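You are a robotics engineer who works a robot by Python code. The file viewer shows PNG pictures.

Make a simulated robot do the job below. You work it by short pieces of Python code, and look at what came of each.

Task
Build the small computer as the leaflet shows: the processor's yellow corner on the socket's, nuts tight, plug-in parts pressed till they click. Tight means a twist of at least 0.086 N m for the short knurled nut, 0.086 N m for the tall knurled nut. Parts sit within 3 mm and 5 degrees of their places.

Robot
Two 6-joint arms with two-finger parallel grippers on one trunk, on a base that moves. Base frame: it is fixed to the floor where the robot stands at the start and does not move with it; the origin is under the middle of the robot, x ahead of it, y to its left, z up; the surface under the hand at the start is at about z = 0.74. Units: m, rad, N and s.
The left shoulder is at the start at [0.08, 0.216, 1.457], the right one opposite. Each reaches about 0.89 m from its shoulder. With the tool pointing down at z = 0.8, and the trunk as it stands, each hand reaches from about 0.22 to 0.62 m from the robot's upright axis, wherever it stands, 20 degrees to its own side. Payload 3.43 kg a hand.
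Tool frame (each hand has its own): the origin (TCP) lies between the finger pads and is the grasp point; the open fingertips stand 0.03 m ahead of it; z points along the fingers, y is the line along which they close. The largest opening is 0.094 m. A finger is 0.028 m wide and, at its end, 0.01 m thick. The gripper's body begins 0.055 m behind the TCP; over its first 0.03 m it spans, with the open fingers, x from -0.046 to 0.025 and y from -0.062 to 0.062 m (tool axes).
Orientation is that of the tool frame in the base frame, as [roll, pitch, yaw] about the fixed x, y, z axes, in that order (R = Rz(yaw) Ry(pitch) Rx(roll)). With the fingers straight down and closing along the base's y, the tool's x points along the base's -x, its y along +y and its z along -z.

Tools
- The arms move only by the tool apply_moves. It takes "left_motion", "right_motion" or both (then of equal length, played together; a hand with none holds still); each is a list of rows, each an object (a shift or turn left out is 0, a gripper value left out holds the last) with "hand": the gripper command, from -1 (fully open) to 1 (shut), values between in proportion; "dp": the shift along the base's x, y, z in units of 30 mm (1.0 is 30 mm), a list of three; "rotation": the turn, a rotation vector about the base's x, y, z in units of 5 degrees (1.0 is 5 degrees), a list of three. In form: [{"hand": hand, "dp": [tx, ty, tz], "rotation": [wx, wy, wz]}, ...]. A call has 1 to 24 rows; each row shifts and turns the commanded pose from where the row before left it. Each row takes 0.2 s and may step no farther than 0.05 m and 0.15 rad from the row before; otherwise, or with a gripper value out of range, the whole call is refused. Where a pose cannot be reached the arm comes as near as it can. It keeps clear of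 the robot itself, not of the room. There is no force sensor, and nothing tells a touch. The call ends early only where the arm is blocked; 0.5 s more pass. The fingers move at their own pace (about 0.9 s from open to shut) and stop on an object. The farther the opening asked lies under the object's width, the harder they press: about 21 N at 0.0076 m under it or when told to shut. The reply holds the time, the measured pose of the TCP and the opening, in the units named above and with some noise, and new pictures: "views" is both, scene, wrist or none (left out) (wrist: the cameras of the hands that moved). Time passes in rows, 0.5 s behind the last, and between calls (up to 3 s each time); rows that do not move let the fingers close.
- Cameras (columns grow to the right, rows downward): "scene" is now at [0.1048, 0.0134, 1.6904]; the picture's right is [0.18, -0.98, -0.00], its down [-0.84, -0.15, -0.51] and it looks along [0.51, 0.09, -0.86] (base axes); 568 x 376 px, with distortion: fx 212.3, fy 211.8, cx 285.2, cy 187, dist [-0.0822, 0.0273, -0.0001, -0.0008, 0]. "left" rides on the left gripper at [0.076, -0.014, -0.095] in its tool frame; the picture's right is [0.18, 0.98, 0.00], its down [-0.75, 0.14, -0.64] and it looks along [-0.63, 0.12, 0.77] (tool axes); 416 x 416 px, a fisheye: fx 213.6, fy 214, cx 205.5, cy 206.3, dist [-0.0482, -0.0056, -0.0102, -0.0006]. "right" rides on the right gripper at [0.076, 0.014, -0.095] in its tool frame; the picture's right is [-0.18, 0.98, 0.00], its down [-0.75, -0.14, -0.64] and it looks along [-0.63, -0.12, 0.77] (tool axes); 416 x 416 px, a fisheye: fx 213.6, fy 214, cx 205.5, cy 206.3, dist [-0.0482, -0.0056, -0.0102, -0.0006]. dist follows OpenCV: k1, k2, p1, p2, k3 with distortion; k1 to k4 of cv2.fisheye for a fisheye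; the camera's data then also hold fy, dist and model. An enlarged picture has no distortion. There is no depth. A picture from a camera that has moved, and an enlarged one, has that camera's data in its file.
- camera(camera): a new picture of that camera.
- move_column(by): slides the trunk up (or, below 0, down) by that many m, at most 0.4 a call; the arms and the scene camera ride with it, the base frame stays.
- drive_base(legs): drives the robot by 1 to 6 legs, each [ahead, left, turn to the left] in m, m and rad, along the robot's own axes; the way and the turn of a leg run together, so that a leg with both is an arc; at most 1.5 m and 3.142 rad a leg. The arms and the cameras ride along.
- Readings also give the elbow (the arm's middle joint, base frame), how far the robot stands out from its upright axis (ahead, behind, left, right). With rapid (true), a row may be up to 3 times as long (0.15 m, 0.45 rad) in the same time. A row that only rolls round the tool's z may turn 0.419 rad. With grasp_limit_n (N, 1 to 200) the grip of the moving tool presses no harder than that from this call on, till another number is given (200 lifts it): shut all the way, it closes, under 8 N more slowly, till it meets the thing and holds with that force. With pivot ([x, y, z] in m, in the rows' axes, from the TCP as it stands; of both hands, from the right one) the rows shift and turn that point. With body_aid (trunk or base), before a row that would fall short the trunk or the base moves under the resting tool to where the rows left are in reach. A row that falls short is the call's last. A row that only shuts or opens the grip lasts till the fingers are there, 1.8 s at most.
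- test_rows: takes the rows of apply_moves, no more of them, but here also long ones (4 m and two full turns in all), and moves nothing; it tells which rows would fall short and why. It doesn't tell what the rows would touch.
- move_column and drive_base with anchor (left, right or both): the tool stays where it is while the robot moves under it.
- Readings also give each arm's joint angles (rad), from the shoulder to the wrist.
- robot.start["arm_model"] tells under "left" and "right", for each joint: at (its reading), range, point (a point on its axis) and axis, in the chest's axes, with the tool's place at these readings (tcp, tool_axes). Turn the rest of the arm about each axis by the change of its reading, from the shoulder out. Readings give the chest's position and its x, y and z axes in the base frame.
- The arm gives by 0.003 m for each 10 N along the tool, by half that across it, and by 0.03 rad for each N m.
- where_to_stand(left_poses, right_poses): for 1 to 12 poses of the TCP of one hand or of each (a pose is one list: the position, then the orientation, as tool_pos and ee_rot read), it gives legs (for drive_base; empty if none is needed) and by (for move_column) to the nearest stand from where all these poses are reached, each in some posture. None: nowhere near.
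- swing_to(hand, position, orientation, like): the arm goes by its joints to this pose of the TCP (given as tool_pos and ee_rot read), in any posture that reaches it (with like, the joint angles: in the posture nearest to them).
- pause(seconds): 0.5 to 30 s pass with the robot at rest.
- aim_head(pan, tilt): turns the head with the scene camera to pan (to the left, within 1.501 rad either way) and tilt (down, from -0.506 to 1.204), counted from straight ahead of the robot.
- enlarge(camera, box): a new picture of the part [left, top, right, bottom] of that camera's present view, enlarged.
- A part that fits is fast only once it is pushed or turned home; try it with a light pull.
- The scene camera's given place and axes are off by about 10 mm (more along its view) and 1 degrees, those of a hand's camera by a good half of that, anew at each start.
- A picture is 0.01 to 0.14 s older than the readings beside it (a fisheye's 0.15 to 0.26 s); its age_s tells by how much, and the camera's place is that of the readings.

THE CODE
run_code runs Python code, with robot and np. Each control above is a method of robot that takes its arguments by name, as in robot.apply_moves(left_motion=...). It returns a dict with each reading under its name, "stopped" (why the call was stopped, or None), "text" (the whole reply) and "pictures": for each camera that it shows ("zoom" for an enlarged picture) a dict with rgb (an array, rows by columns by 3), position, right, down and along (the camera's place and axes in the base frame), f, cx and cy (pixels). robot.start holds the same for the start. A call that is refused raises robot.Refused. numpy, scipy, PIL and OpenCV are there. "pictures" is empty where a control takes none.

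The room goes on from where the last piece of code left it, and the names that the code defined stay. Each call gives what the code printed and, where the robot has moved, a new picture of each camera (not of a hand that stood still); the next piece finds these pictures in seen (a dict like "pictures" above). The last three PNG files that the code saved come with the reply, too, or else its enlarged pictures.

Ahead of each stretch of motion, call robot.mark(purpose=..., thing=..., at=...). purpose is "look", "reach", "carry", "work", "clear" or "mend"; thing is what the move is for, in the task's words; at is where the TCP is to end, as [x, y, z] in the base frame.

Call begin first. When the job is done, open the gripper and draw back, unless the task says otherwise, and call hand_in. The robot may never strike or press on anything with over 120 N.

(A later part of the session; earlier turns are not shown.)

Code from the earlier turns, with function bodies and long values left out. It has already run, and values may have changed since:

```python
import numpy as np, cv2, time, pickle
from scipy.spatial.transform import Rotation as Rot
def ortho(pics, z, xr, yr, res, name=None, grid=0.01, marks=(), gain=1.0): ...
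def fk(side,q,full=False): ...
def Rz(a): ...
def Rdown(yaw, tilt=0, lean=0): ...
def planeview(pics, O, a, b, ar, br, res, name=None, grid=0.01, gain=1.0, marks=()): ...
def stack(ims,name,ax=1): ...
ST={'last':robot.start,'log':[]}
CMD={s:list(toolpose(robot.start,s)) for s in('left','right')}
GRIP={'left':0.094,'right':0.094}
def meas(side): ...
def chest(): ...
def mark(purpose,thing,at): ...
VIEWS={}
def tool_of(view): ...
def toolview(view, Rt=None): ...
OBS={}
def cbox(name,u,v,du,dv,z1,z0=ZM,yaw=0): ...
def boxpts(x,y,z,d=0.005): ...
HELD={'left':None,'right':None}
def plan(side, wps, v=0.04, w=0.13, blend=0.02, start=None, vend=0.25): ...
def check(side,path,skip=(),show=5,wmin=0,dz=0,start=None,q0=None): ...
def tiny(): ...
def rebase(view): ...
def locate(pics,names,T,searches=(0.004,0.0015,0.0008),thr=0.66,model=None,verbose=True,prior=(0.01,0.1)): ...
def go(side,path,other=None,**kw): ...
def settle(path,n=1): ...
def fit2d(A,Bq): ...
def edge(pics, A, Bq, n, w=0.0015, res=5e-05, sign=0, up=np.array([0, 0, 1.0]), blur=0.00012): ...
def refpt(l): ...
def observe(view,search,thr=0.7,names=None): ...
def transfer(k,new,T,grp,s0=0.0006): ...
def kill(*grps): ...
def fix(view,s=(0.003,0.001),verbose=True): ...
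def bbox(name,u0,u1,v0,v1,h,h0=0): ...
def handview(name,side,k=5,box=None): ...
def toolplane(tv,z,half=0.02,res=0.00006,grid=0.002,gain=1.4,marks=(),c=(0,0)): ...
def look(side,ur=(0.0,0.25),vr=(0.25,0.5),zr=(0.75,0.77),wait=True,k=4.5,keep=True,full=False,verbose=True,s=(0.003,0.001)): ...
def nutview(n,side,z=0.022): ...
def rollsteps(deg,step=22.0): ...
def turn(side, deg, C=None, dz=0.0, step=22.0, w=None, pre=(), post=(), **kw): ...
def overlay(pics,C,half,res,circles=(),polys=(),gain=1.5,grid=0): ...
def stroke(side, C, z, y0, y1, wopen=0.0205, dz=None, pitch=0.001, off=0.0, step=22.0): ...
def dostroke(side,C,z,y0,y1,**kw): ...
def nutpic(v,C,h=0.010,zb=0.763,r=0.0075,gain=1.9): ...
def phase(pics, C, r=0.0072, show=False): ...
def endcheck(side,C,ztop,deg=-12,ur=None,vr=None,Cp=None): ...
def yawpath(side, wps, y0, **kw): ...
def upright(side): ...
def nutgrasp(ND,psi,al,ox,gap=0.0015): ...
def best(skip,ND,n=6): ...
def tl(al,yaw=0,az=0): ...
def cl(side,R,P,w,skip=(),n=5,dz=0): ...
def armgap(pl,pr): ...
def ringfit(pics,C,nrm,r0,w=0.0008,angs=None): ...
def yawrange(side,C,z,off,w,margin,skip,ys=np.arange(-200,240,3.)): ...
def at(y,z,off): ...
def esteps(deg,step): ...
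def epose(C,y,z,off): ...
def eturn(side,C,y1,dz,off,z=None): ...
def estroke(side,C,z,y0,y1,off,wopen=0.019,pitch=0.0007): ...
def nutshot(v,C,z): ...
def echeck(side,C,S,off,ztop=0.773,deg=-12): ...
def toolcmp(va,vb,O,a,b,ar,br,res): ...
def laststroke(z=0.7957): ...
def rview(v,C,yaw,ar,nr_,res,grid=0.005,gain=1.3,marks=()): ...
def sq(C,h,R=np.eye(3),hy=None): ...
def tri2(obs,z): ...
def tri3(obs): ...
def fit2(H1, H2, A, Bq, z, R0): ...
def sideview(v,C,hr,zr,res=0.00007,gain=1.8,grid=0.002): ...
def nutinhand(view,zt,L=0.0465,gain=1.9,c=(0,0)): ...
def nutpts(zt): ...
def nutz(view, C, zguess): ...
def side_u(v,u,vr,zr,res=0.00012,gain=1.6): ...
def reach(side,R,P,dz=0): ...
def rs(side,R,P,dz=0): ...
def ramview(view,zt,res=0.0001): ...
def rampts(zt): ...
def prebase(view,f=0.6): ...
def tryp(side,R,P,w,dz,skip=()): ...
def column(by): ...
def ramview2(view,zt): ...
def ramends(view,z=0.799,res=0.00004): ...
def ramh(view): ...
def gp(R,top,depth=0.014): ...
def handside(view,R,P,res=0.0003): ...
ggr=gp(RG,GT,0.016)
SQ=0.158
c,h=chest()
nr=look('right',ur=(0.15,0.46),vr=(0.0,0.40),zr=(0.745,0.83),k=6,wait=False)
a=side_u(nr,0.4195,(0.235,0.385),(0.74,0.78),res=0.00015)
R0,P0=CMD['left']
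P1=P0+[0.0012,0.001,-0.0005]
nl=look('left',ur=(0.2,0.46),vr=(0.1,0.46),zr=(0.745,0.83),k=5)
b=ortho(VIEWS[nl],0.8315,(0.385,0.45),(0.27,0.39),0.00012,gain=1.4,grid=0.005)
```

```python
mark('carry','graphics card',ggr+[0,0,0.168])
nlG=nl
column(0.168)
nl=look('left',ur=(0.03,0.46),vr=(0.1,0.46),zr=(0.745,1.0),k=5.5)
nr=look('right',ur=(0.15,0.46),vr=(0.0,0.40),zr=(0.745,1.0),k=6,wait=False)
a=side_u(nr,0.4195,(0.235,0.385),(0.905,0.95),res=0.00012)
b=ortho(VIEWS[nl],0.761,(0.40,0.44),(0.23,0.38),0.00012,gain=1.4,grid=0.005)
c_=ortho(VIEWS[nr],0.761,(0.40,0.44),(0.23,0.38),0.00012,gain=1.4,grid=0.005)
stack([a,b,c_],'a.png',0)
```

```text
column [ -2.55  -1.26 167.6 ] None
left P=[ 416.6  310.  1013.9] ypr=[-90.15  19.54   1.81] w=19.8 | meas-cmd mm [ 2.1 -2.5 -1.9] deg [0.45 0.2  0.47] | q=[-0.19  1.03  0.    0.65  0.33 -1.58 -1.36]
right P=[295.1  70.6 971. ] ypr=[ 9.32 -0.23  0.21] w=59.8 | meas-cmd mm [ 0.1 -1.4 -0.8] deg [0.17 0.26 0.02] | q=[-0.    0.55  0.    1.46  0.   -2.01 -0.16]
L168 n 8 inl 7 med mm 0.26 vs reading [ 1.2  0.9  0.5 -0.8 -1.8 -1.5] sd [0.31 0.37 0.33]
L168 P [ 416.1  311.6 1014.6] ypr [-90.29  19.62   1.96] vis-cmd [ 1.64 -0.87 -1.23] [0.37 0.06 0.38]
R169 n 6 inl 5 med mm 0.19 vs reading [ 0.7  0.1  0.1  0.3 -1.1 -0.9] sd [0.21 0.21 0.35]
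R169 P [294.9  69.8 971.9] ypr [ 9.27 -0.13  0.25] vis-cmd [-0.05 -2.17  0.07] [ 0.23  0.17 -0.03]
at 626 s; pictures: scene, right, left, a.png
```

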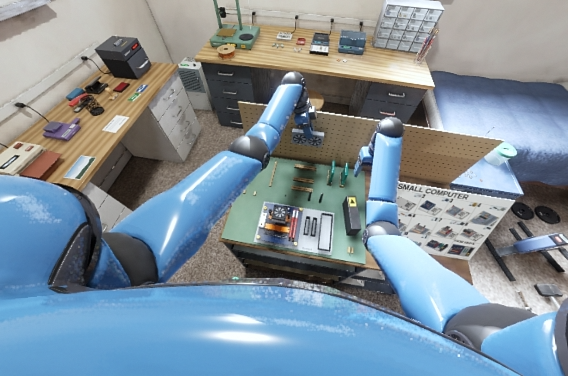

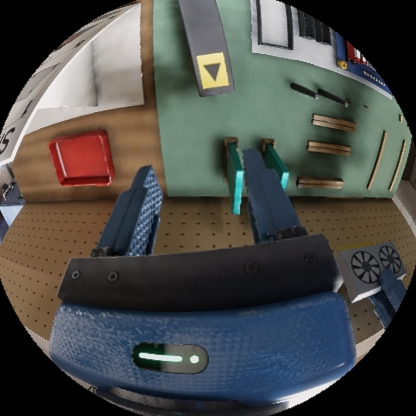

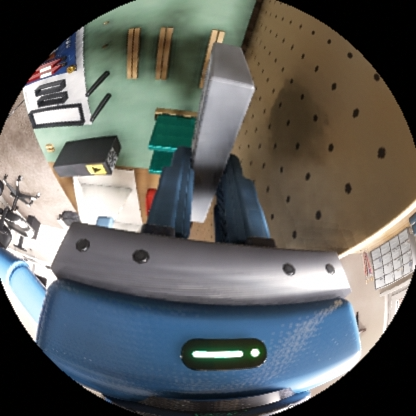

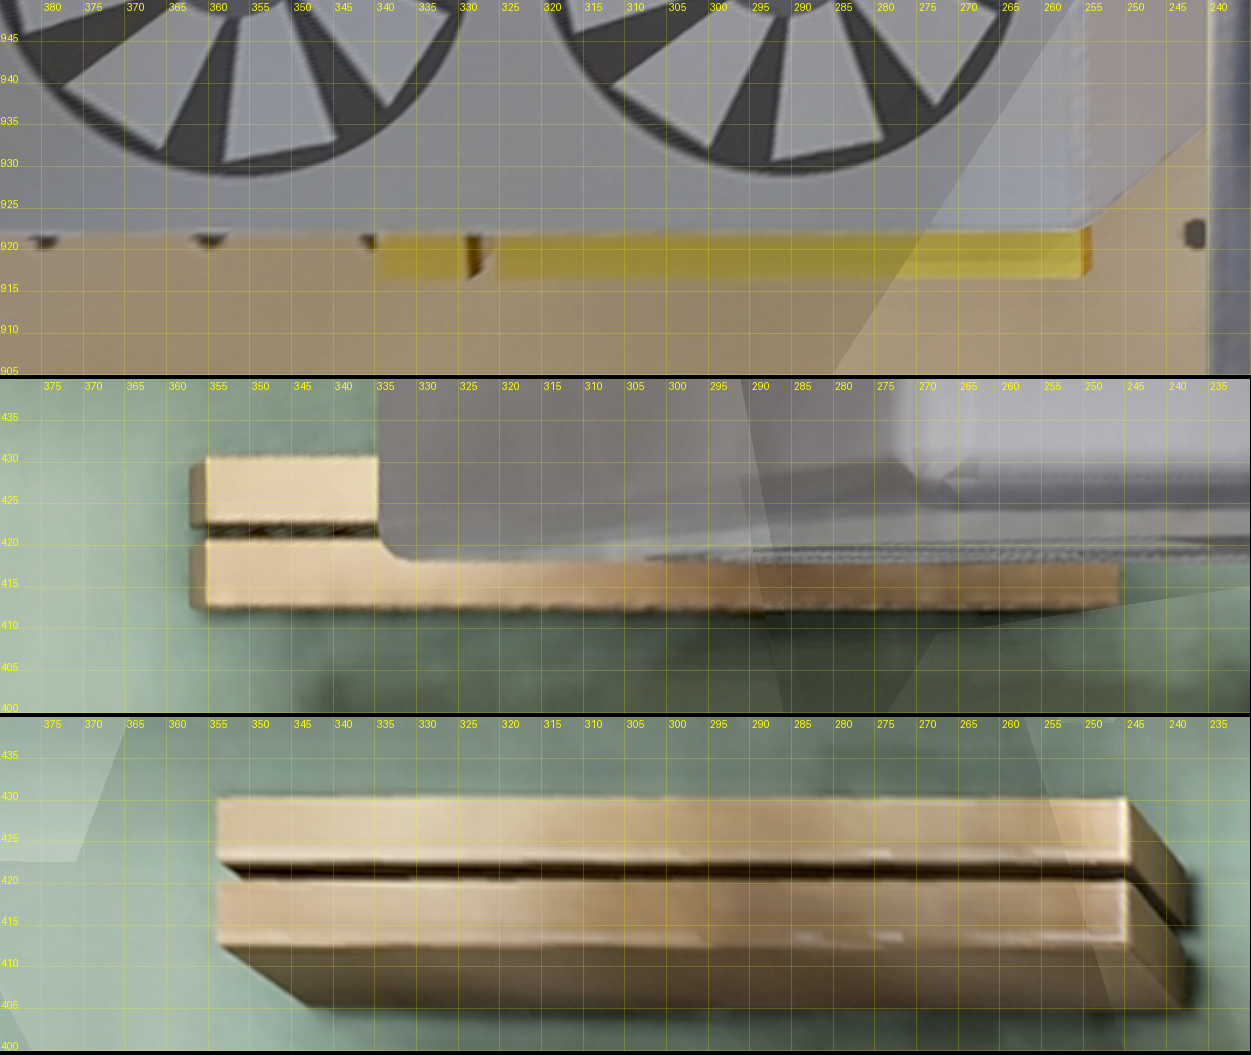

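```python
Rt,Pt=tool_of(nl)
Rg0=Rdown(-90,19.55).T          # card axes (n=+u,a=+v,h=up) in the tool frame
O0=np.array([0,0,0.0165])       # a point on the top face
tv=toolview(nl)
def gv(tv,O,Rg,ax1,ax2,r1,r2,off=(0,0,0),res=0.0001,grid=0.005,gain=1.5): return planeview(tv,O+Rg@np.array(off),Rg[:,ax1],Rg[:,ax2],r1,r2,res,grid=grid,gain=gain)
a=gv(tv,O0,Rg0,0,1,(0.016,-0.016),(0.078,-0.068))
b=gv(tv,O0,Rg0,0,1,(0.016,-0.016),(0.078,0.05),off=(0,0,-0.0695),res=0.00007,grid=0.002)
b2=gv(tv,O0,Rg0,0,1,(0.016,-0.016),(0.078,0.05),res=0.00007,grid=0.002)
Ow=Pt+Rt@O0; Rw=Rt@Rg0
c_=gv(VIEWS[nr],Ow,Rw,2,1,(0.005,-0.09),(0.078,-0.068),off=(-0.00995,0,0),res=0.00015)
stack([a,np.concatenate([b2,b],1),c_],'a.png',0)
```

```text
at 626 s; pictures: a.png
```

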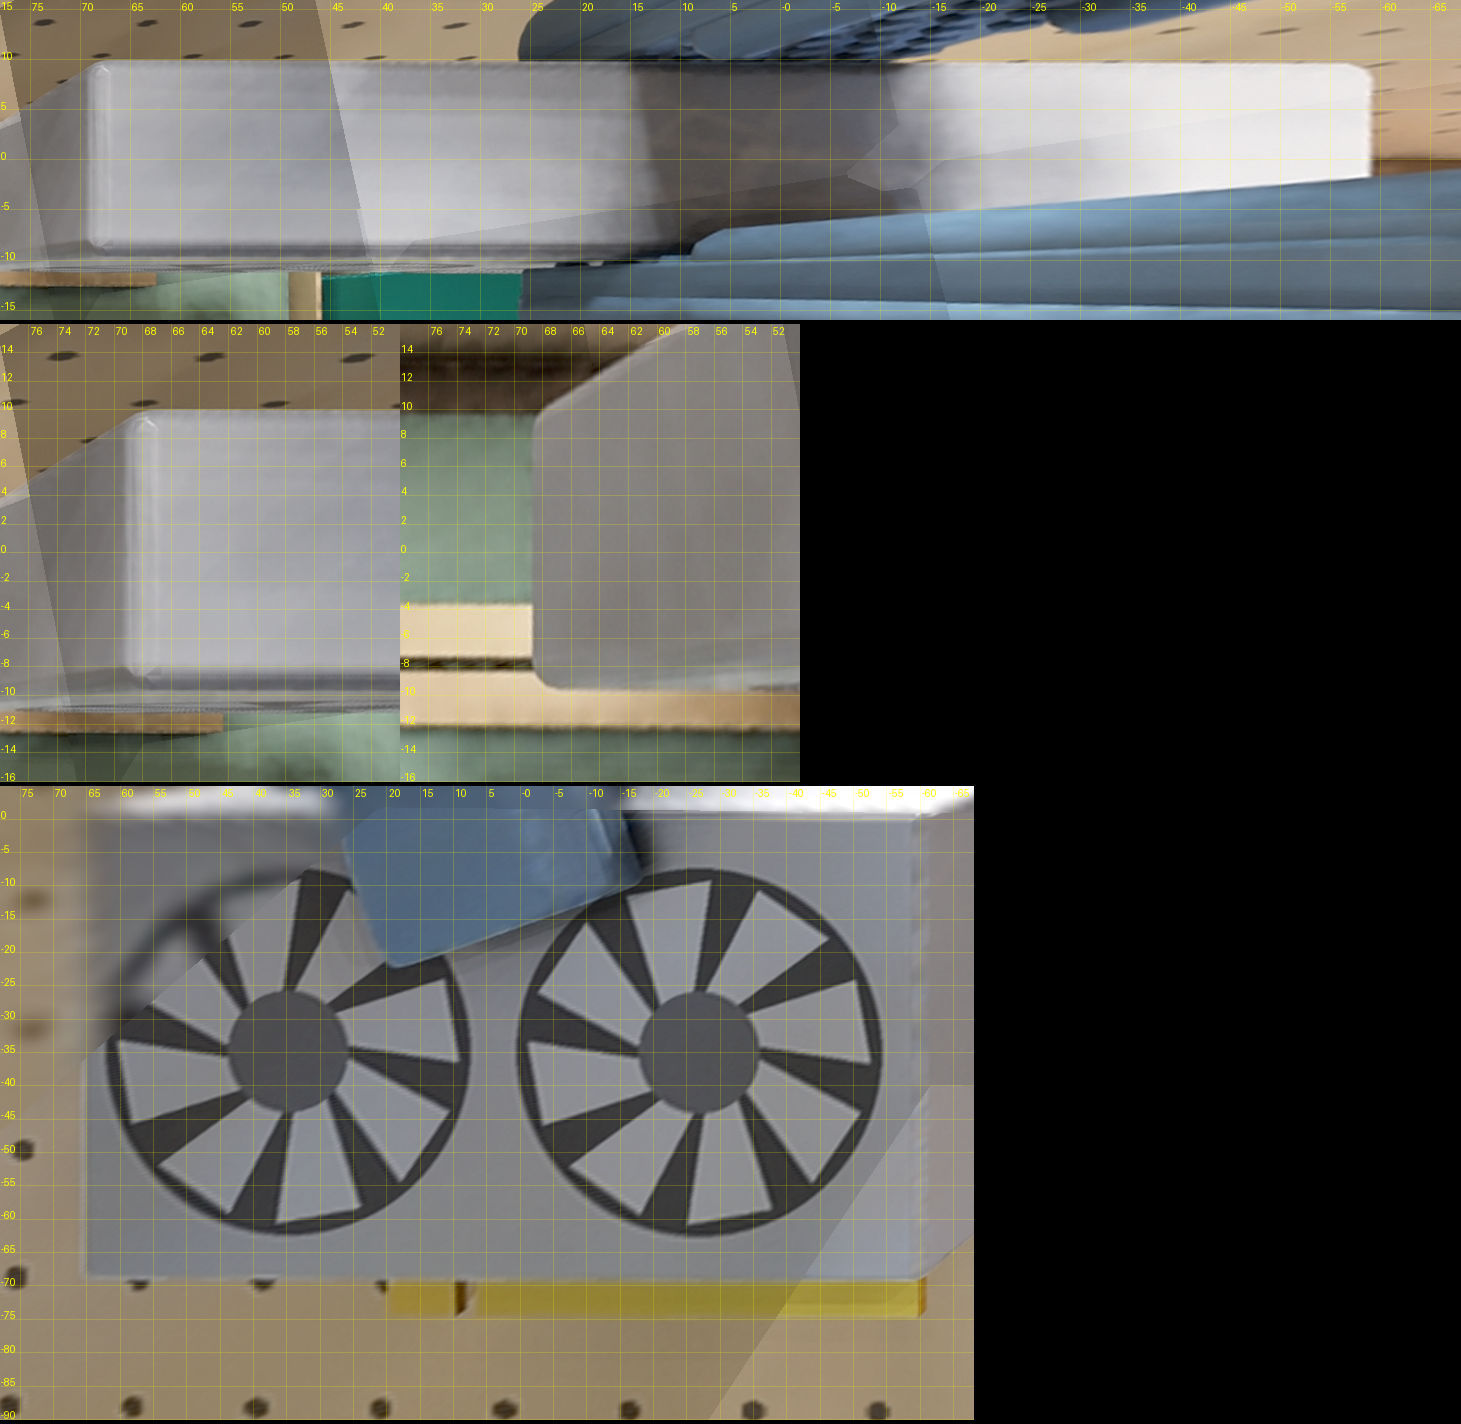

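```python
rebase(nl); OBS.pop('gpu'); cbox('rrG',0.4219,0.3001,0.018,0.11,0.760)
gpts=np.vstack([boxpts((-0.01,0.01),(-0.0596,0.0693),(-0.070,0),0.005),boxpts((0.0007,0.0023),(-0.049,0.036),(-0.0846,-0.07),0.004)])
HELD['left']=O0+gpts@Rg0.T
TB=O0+Rg0@[0.0015,-0.0066,-0.0846]; TE=[O0+Rg0@[0.0015,-0.0066+s*0.0425,-0.0846] for s in(1,-1)]
GS=np.array([0.05033,0.3781]); Rp=Rz(0.15)@Rdown(-90,19.55)
def gpose(z,du=0,dv=0): return np.array([GS[0]+du,GS[1]+dv,z])-Rp@TB
print(gpose(0.763))
R0,P0=CMD['left']
pl=settle(plan('left',[dict(P=[0.36,0.325,1.005],b=0.04),dict(P=gpose(0.845,0.035,0.002),R=Rp,b=0.03),dict(P=gpose(0.815,0,0.002),v=0.025,b=0.015),dict(P=gpose(0.7765,0,0.0005),v=0.014)],v=0.035))
m=check('left',pl,show=8,wmin=0.02)
g=armgap([(p,r,0.02) for p,r,w in pl],[(CMD['right'][1],CMD['right'][0],0.06)])
if m>0.004:
    mark('carry','graphics card',gpose(0.7765))
    go('left',pl)
    nl=look('left',k=5); Rt,Pt=tool_of(nl)
    for e in TE: print(np.round((Pt+Rt@e)*1000,2))
    tv=toolview(nl)
    a=gv(tv,O0,Rg0,0,1,(0.016,-0.016),(0.078,-0.068))
    b=gv(tv,O0,Rg0,0,1,(0.016,-0.016),(0.078,0.05),off=(0,0,-0.0695),res=0.00007,grid=0.002)
    stack([a,b],'a.png',0)
else: tiny()
```

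```text
rebase left P [ 416.1  311.6 1014.6] ypr [-90.29  19.62   1.96] shift mm [ 1.6 -0.9 -1.2] deg [0.37 0.06 0.38]
[0.0488 0.3902 0.8631]
rows 18 unreached [(7, np.float64(4.4)), (8, np.float64(6.9)), (9, np.float64(7.8)), (10, np.float64(6.2))] q end [-0.14 -0.19  0.    2.08  0.35 -1.83 -1.32] min q4 0.80 min q6 -2.01
 clear: ['held/slotG 4.7@16', 'held/ram2 5.3@16', 'held/io 8.2@16', 'held/board 13.5@16', 'held/slotL 15.6@16', 'rail/peg 16.1@0', 'held/post1 16.6@15', 'body/peg 17.3@0']
arm gap 141 mm at row 1
at 626 s; pictures: t.png
```

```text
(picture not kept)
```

```python
pl=settle(plan('left',[dict(P=[0.36,0.325,0.995],b=0.03),dict(P=[0.22,0.365,0.948],R=Rp,b=0.04),dict(P=gpose(0.840,0.030,0.002),R=Rp,b=0.03),dict(P=gpose(0.812,0,0.002),v=0.025,b=0.015),dict(P=gpose(0.7765,0,0.0005),v=0.014)],v=0.035))
m=check('left',pl,show=8,wmin=0.02)
if m>0.004:
    mark('carry','graphics card',gpose(0.7765))
    go('left',pl)
    nl=look('left',k=5); Rt,Pt=tool_of(nl)
    for e in TE: print(np.round((Pt+Rt@e)*1000,2))
    tv=toolview(nl)
    a=gv(tv,O0,Rg0,0,1,(0.016,-0.016),(0.078,-0.068))
    b=gv(tv,O0,Rg0,0,1,(0.016,-0.016),(0.078,0.05),off=(0,0,-0.0695),res=0.00007,grid=0.002)
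    stack([a,b],'a.png',0)
else: tiny()
```

```text
rows 18 unreached [(9, np.float64(2.7)), (10, np.float64(4.2))] q end [-0.14 -0.19  0.    2.08  0.35 -1.83 -1.32] min q4 0.78 min q6 -2.01
 clear: ['held/slotG 4.7@16', 'held/ram2 5.3@16', 'held/io 8.2@16', 'held/board 13.5@16', 'held/slotL 15.6@16', 'rail/peg 15.7@0', 'body/peg 16.6@0', 'held/post1 16.6@15']
at 626 s; pictures: t.png
```

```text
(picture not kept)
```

```python
Ly=lambda d: Rot.from_euler('y',-d,degrees=True).as_matrix()
pl=settle(plan('left',[dict(P=[0.36,0.325,0.995],b=0.03),dict(P=[0.21,0.368,0.946],R=Ly(5)@Rp,b=0.04),dict(P=gpose(0.838,0.022,0.002),R=Ly(3)@Rp,b=0.03),dict(P=gpose(0.812,0,0.002),R=Rp,v=0.025,b=0.015),dict(P=gpose(0.7765,0,0.0005),v=0.014)],v=0.035))
m=check('left',pl,show=8,wmin=0.02)
if m>0.004:
    mark('carry','graphics card',gpose(0.7765))
    go('left',pl)
    nl=look('left',k=5); Rt,Pt=tool_of(nl)
    for e in TE: print(np.round((Pt+Rt@e)*1000,2))
    tv=toolview(nl)
    a=gv(tv,O0,Rg0,0,1,(0.016,-0.016),(0.078,-0.068))
    b=gv(tv,O0,Rg0,0,1,(0.016,-0.016),(0.078,0.05),off=(0,0,-0.0695),res=0.00007,grid=0.002)
    stack([a,b],'a.png',0)
else: tiny()
```

```text
rows 18 unreached [] q end [-0.14 -0.19  0.    2.08  0.35 -1.83 -1.32] min q4 0.78 min q6 -1.97
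 clear: ['held/slotG 4.7@16', 'held/ram2 5.3@16', 'held/io 8.2@16', 'held/board 13.5@16', 'held/slotL 15.6@16', 'rail/peg 15.7@0', 'body/peg 16.5@0', 'held/post1 16.6@15']
left P=[ 47.6 389.8 876.1] ypr=[-90.1   19.77  -0.09] w=19.8 | meas-cmd mm [-1.2 -0.9 -0.5] deg [-0.22  0.09 -0.28] | q=[-0.15 -0.19  0.    2.09  0.35 -1.83 -1.32]
L170 n 7 inl 7 med mm 0.09 vs reading [ 0.7  0.8  0.1  0.8 -1.1 -0.3] sd [0.2  0.19 0.18]
L170 P [ 48.1 391.1 876.8] ypr [-90.08  19.75  -0.07] vis-cmd [-0.72  0.43  0.13] [-0.2   0.07 -0.25]
[ 49.51 421.18 776.52]
[ 49.36 336.18 776.82]
at 631 s; pictures: scene, left, a.png
```

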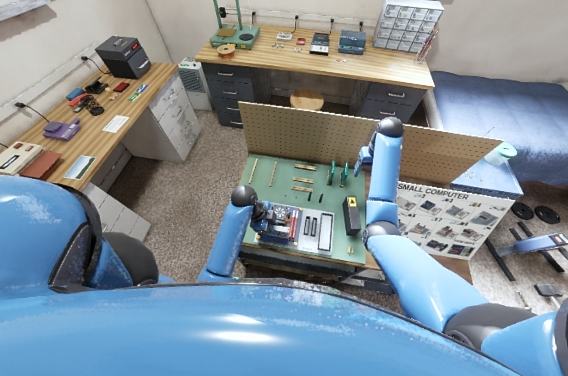

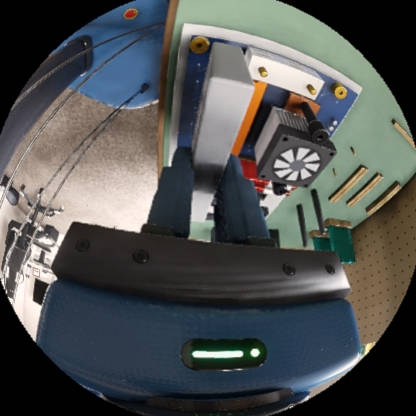

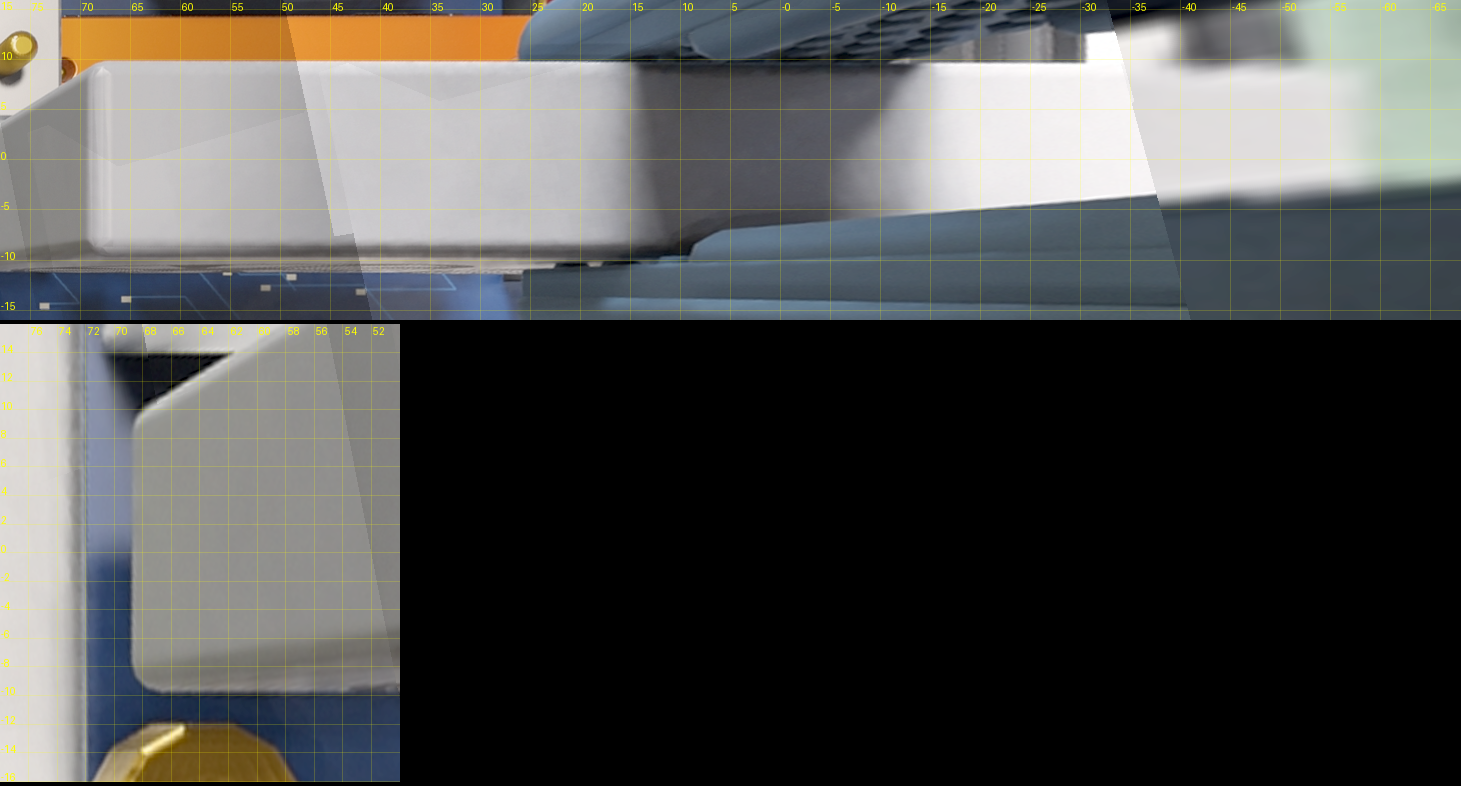

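```python
prebase(nl,0.7)
go('left',settle(plan('left',[dict(P=gpose(0.7735),R=Rp,v=0.003,b=0.001),dict(P=gpose(0.7655),v=0.003)])))
nl=look('left',k=5); Rt,Pt=tool_of(nl)
for e in TE: print(np.round((Pt+Rt@e)*1000,2))
tv=toolview(nl)
b=gv(tv,O0,Rg0,0,1,(0.016,-0.016),(0.078,0.05),off=(0,0,-0.0695),res=0.00007,grid=0.002)
b2=gv(tv,O0,Rg0,0,1,(0.016,-0.016),(0.078,0.05),res=0.00007,grid=0.002)
stack([b2,b],'a.png')
```

```text
left P=[ 49.  389.3 869.7] ypr=[-89.58  19.54  -0.38] w=19.8 | meas-cmd mm [ 0.2 -1.   4.1] deg [0.01 0.36 0.14] | q=[-0.15 -0.19  0.    2.06  0.35 -1.8  -1.32]
L171 n 7 inl 7 med mm 0.09 vs reading [ 0.2  0.5 -0.6  0.7 -0.5 -0. ] sd [0.2  0.18 0.17]
L171 P [ 49.  390.1 868.6] ypr [-89.61  19.6   -0.27] vis-cmd [ 0.2  -0.11  2.95] [-0.05  0.26  0.15]
[ 49.89 420.4  768.41]
[ 50.33 335.4  768.49]
at 633 s; pictures: scene, left, a.png
```

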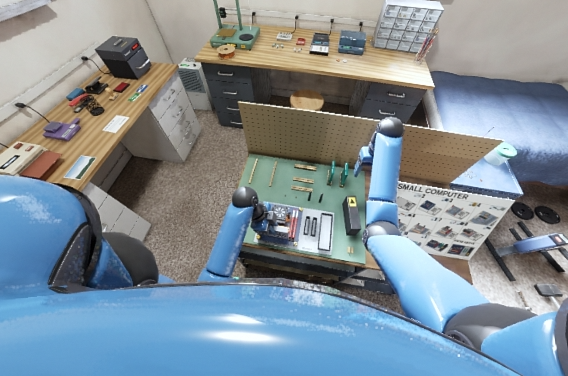

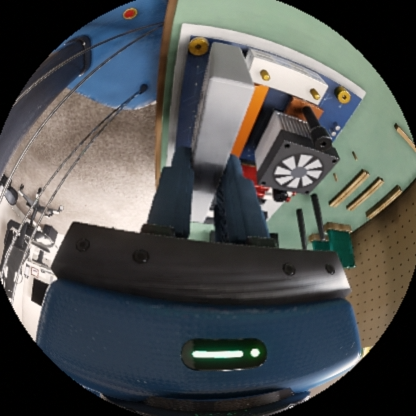

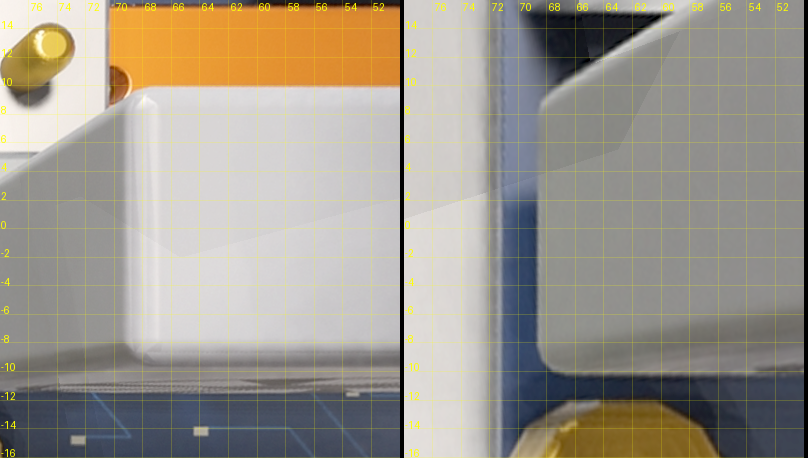

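```python
R0,P0=CMD['left']
mark('work','graphics card',gpose(0.763))
go('left',settle([(P0+[-0.0009,0,0],R0,0.0),(P0+[-0.001,0,-0.0015],R0,0.0),(P0+[-0.001,0,-0.003],R0,0.0)]))
def gchk():
    global nl,Rt,Pt
    nl=look('left',k=5); Rt,Pt=tool_of(nl)
    for e in TE: print(np.round((Pt+Rt@e)*1000,2))
    tv=toolview(nl)
    b=gv(tv,O0,Rg0,0,1,(0.016,-0.016),(0.078,0.05),off=(0,0,-0.0695),res=0.00007,grid=0.002)
    b2=gv(tv,O0,Rg0,0,1,(0.016,-0.016),(0.078,0.05),res=0.00007,grid=0.002)
    b3=gv(tv,O0,Rg0,0,1,(0.016,-0.016),(-0.045,-0.068),res=0.00007,grid=0.002)
    stack([b2,b,b3],'a.png')
gchk()
```

```text
left P=[ 48.7 388.2 867.6] ypr=[-89.52  19.6   -0.15] w=19.8 | meas-cmd mm [ 0.9 -2.   5. ] deg [-0.05  0.14  0.28] | q=[-0.15 -0.2   0.    2.06  0.35 -1.8  -1.32]
L172 n 7 inl 7 med mm 0.12 vs reading [ 1.1  1.5 -0.5  1.3 -1.3 -0.4] sd [0.2  0.18 0.18]
L172 P [ 48.7 390.  867.2] ypr [-89.6  19.6  -0.1] vis-cmd [ 0.86 -0.24  4.59] [-0.05  0.1   0.22]
[ 49.8  420.27 767.06]
[ 50.35 335.27 767.14]
at 634 s; pictures: scene, a.png
```

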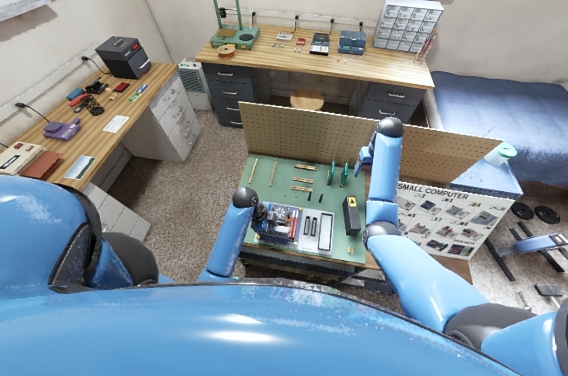

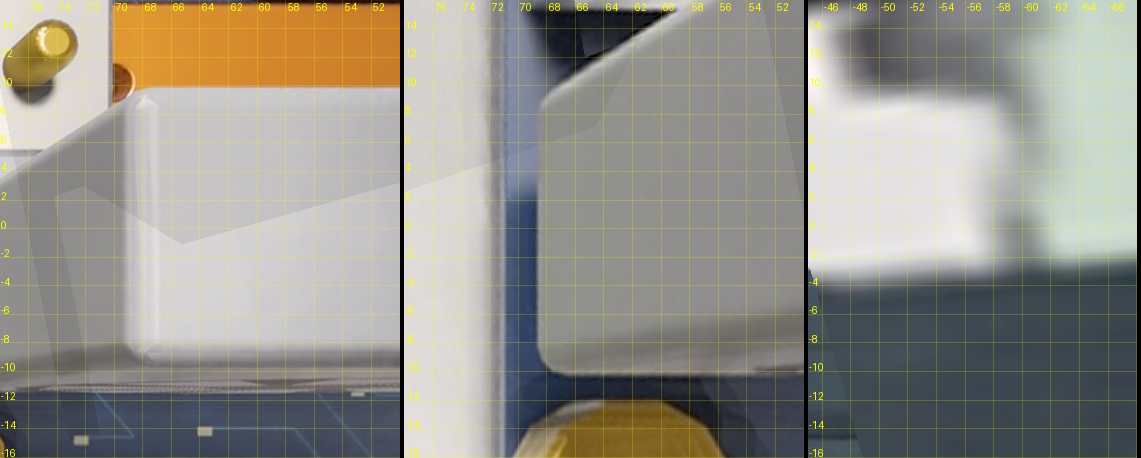

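```python
R0,P0=CMD['left']
go('left',settle([(P0+[0,0,-d],R0,0.0) for d in (0.0015,0.0035,0.0055,0.007)]))
gchk()
```

```text
left P=[ 48.  389.1 863.9] ypr=[-89.69  19.54   0.09] w=19.8 | meas-cmd mm [ 0.2 -1.1  8.3] deg [ 0.01 -0.09  0.19] | q=[-0.15 -0.2   0.    2.05  0.35 -1.78 -1.33]
L173 n 7 inl 7 med mm 0.06 vs reading [ 0.5  1.1 -0.5  1.  -0.7  0.1] sd [0.2  0.18 0.17]
L173 P [ 48.4 389.8 863.1] ypr [-89.7   19.55   0.01] vis-cmd [ 0.58 -0.37  7.46] [ 0.   -0.01  0.15]
[ 49.74 420.24 762.96]
[ 50.19 335.24 762.95]
at 636 s; pictures: scene, left, a.png
```

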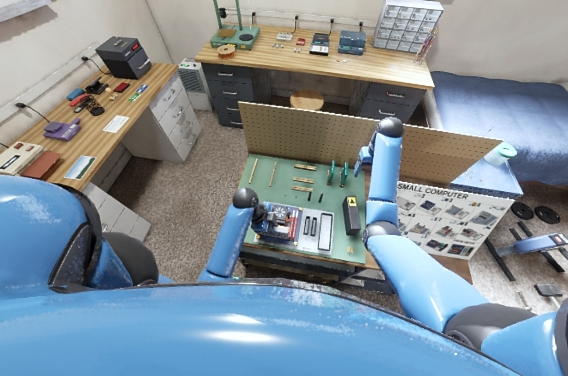

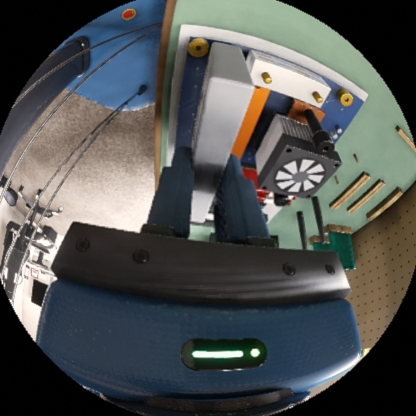

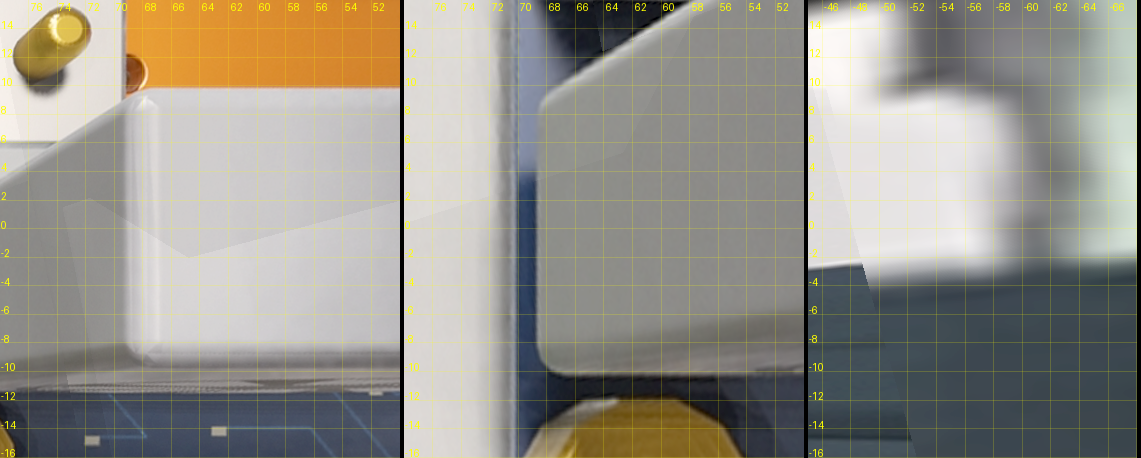

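```python
R0,P0=CMD['left']; zh=Pt[2]
go('left',settle([(np.r_[P0[:2]+[0.0002,0],z],R0,0.0) for z in (zh-0.002,zh+0.002,zh+0.0045)]))
gchk()
```

```text
left P=[ 48.3 389.4 864.1] ypr=[-89.69  19.6   -0.26] w=19.8 | meas-cmd mm [ 0.3 -0.9 -3.5] deg [-0.05  0.25  0.07] | q=[-0.15 -0.2   0.    2.05  0.35 -1.79 -1.33]
L174 n 7 inl 7 med mm 0.05 vs reading [ 1.4  0.4 -0.4  0.6 -0.6  1.1] sd [0.2  0.18 0.17]
L174 P [ 48.6 390.1 863.3] ypr [-89.69  19.63  -0.27] vis-cmd [ 0.58 -0.14 -4.34] [-0.08  0.25  0.07]
[ 49.52 420.33 763.07]
[ 49.84 335.33 763.18]
at 637 s; pictures: scene, a.png
```

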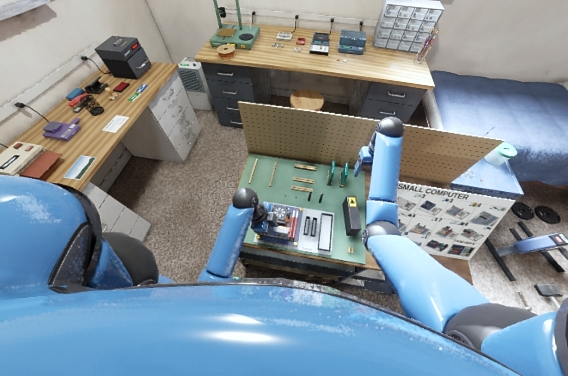

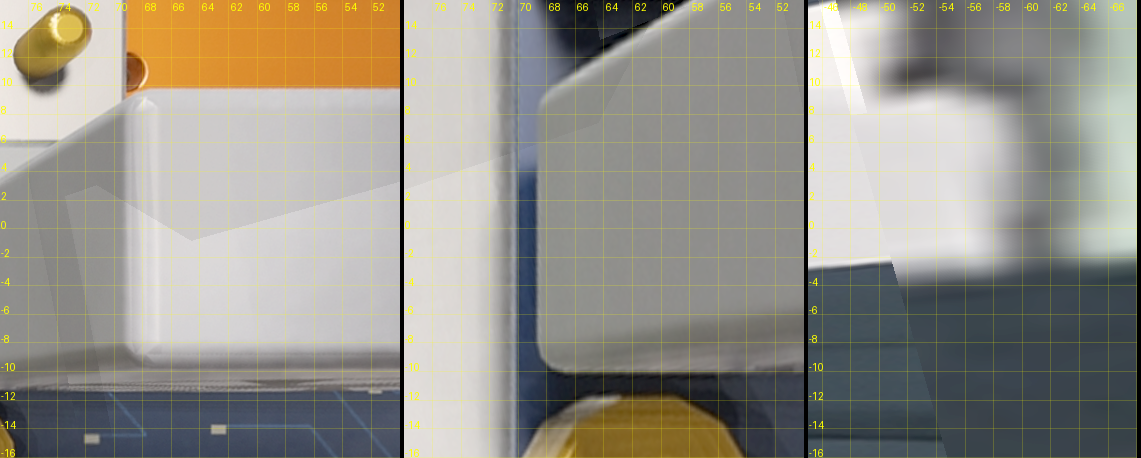

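```python
R0,P0=CMD['left']; Pn=np.r_[P0[:2],zh+0.0005]
mark('clear','graphics card',Pn+[0,0.02,0.04])
go('left',[(Pn,R0,0.0),(Pn,R0,0.036)]); HELD['left']=None
nl=look('left',k=5.5,ur=(0.0,0.3),vr=(0.15,0.5),zr=(0.75,0.85))
a=planeview(VIEWS[nl],[0,0.4535,0],[0,0,1],[1,0,0],(0.855,0.76),(0.03,0.07),0.00011,grid=0.005,gain=1.4)
b=ortho(VIEWS[nl],0.8477,(0.03,0.07),(0.32,0.46),0.00011,gain=1.2,grid=0.005)
stack([a,b],'a.png')
```

```text
left P=[ 48.3 390.5 863.8] ypr=[-89.87  19.6    0.26] w=35.5 | meas-cmd mm [0.3 0.2 0.2] deg [-0.04 -0.25  0.07] | q=[-0.15 -0.2   0.    2.06  0.34 -1.78 -1.33]
L175 n 6 inl 6 med mm 0.08 vs reading [ 0.1  0.5 -0.1  0.6 -0.7 -0.1] sd [0.2  0.19 0.18]
L175 P [ 48.2 391.2 864.2] ypr [-89.87  19.6    0.26] vis-cmd [0.21 1.   0.58] [-0.05 -0.24  0.07]
at 639 s; pictures: scene, left, a.png
```

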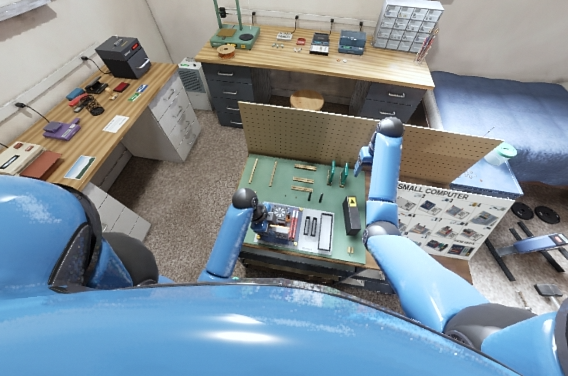

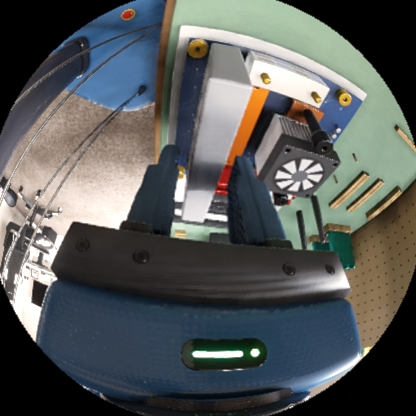

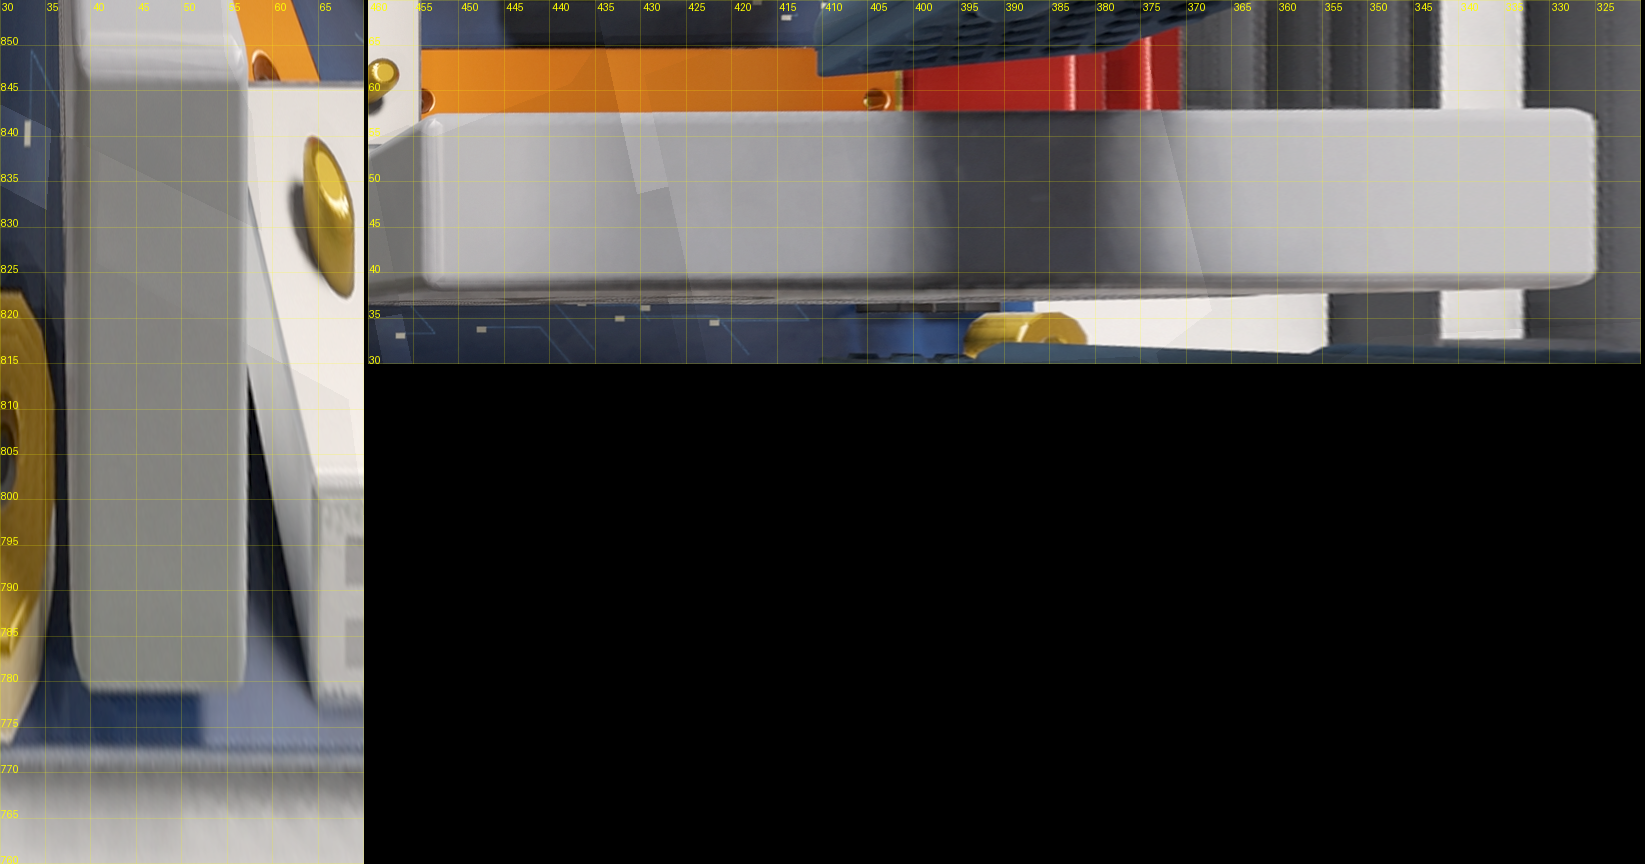

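```python
cbox('gpu',0.0478,0.3896,0.020,0.129,0.8477)
nr=look('right',ur=(0.05,0.46),vr=(0.0,0.32),zr=(0.745,0.85),k=6,wait=False)
PS=np.array([0.1815,0.078]); PY=9.3
ims=[rview(v,[*PS,0.8285],PY,(0.09,-0.09),(0.035,-0.035),0.00018,gain=1.5) for v in ('R0','R1','R2',nr,'R101')]
stack(ims,'a.png')
ims=[ortho(VIEWS[v],0.767,(0.015,0.20),(0.14,0.272),0.0002,gain=1.7,grid=0.005) for v in ('R63','L155','R133')]
stack([cv2.resize(i,None,fx=0.95,fy=0.95) for i in ims],'b.png')
```

```text
R176 n 6 inl 6 med mm 0.14 vs reading [ 0.3 -0.   0.4  0.2 -0.8 -1.3] sd [0.21 0.2  0.31]
R176 P [294.4  69.6 972. ] ypr [ 9.23 -0.03  0.29] vis-cmd [-0.61 -2.36  0.25] [ 0.28  0.07 -0.07]
at 639 s; pictures: a.png, b.png
```

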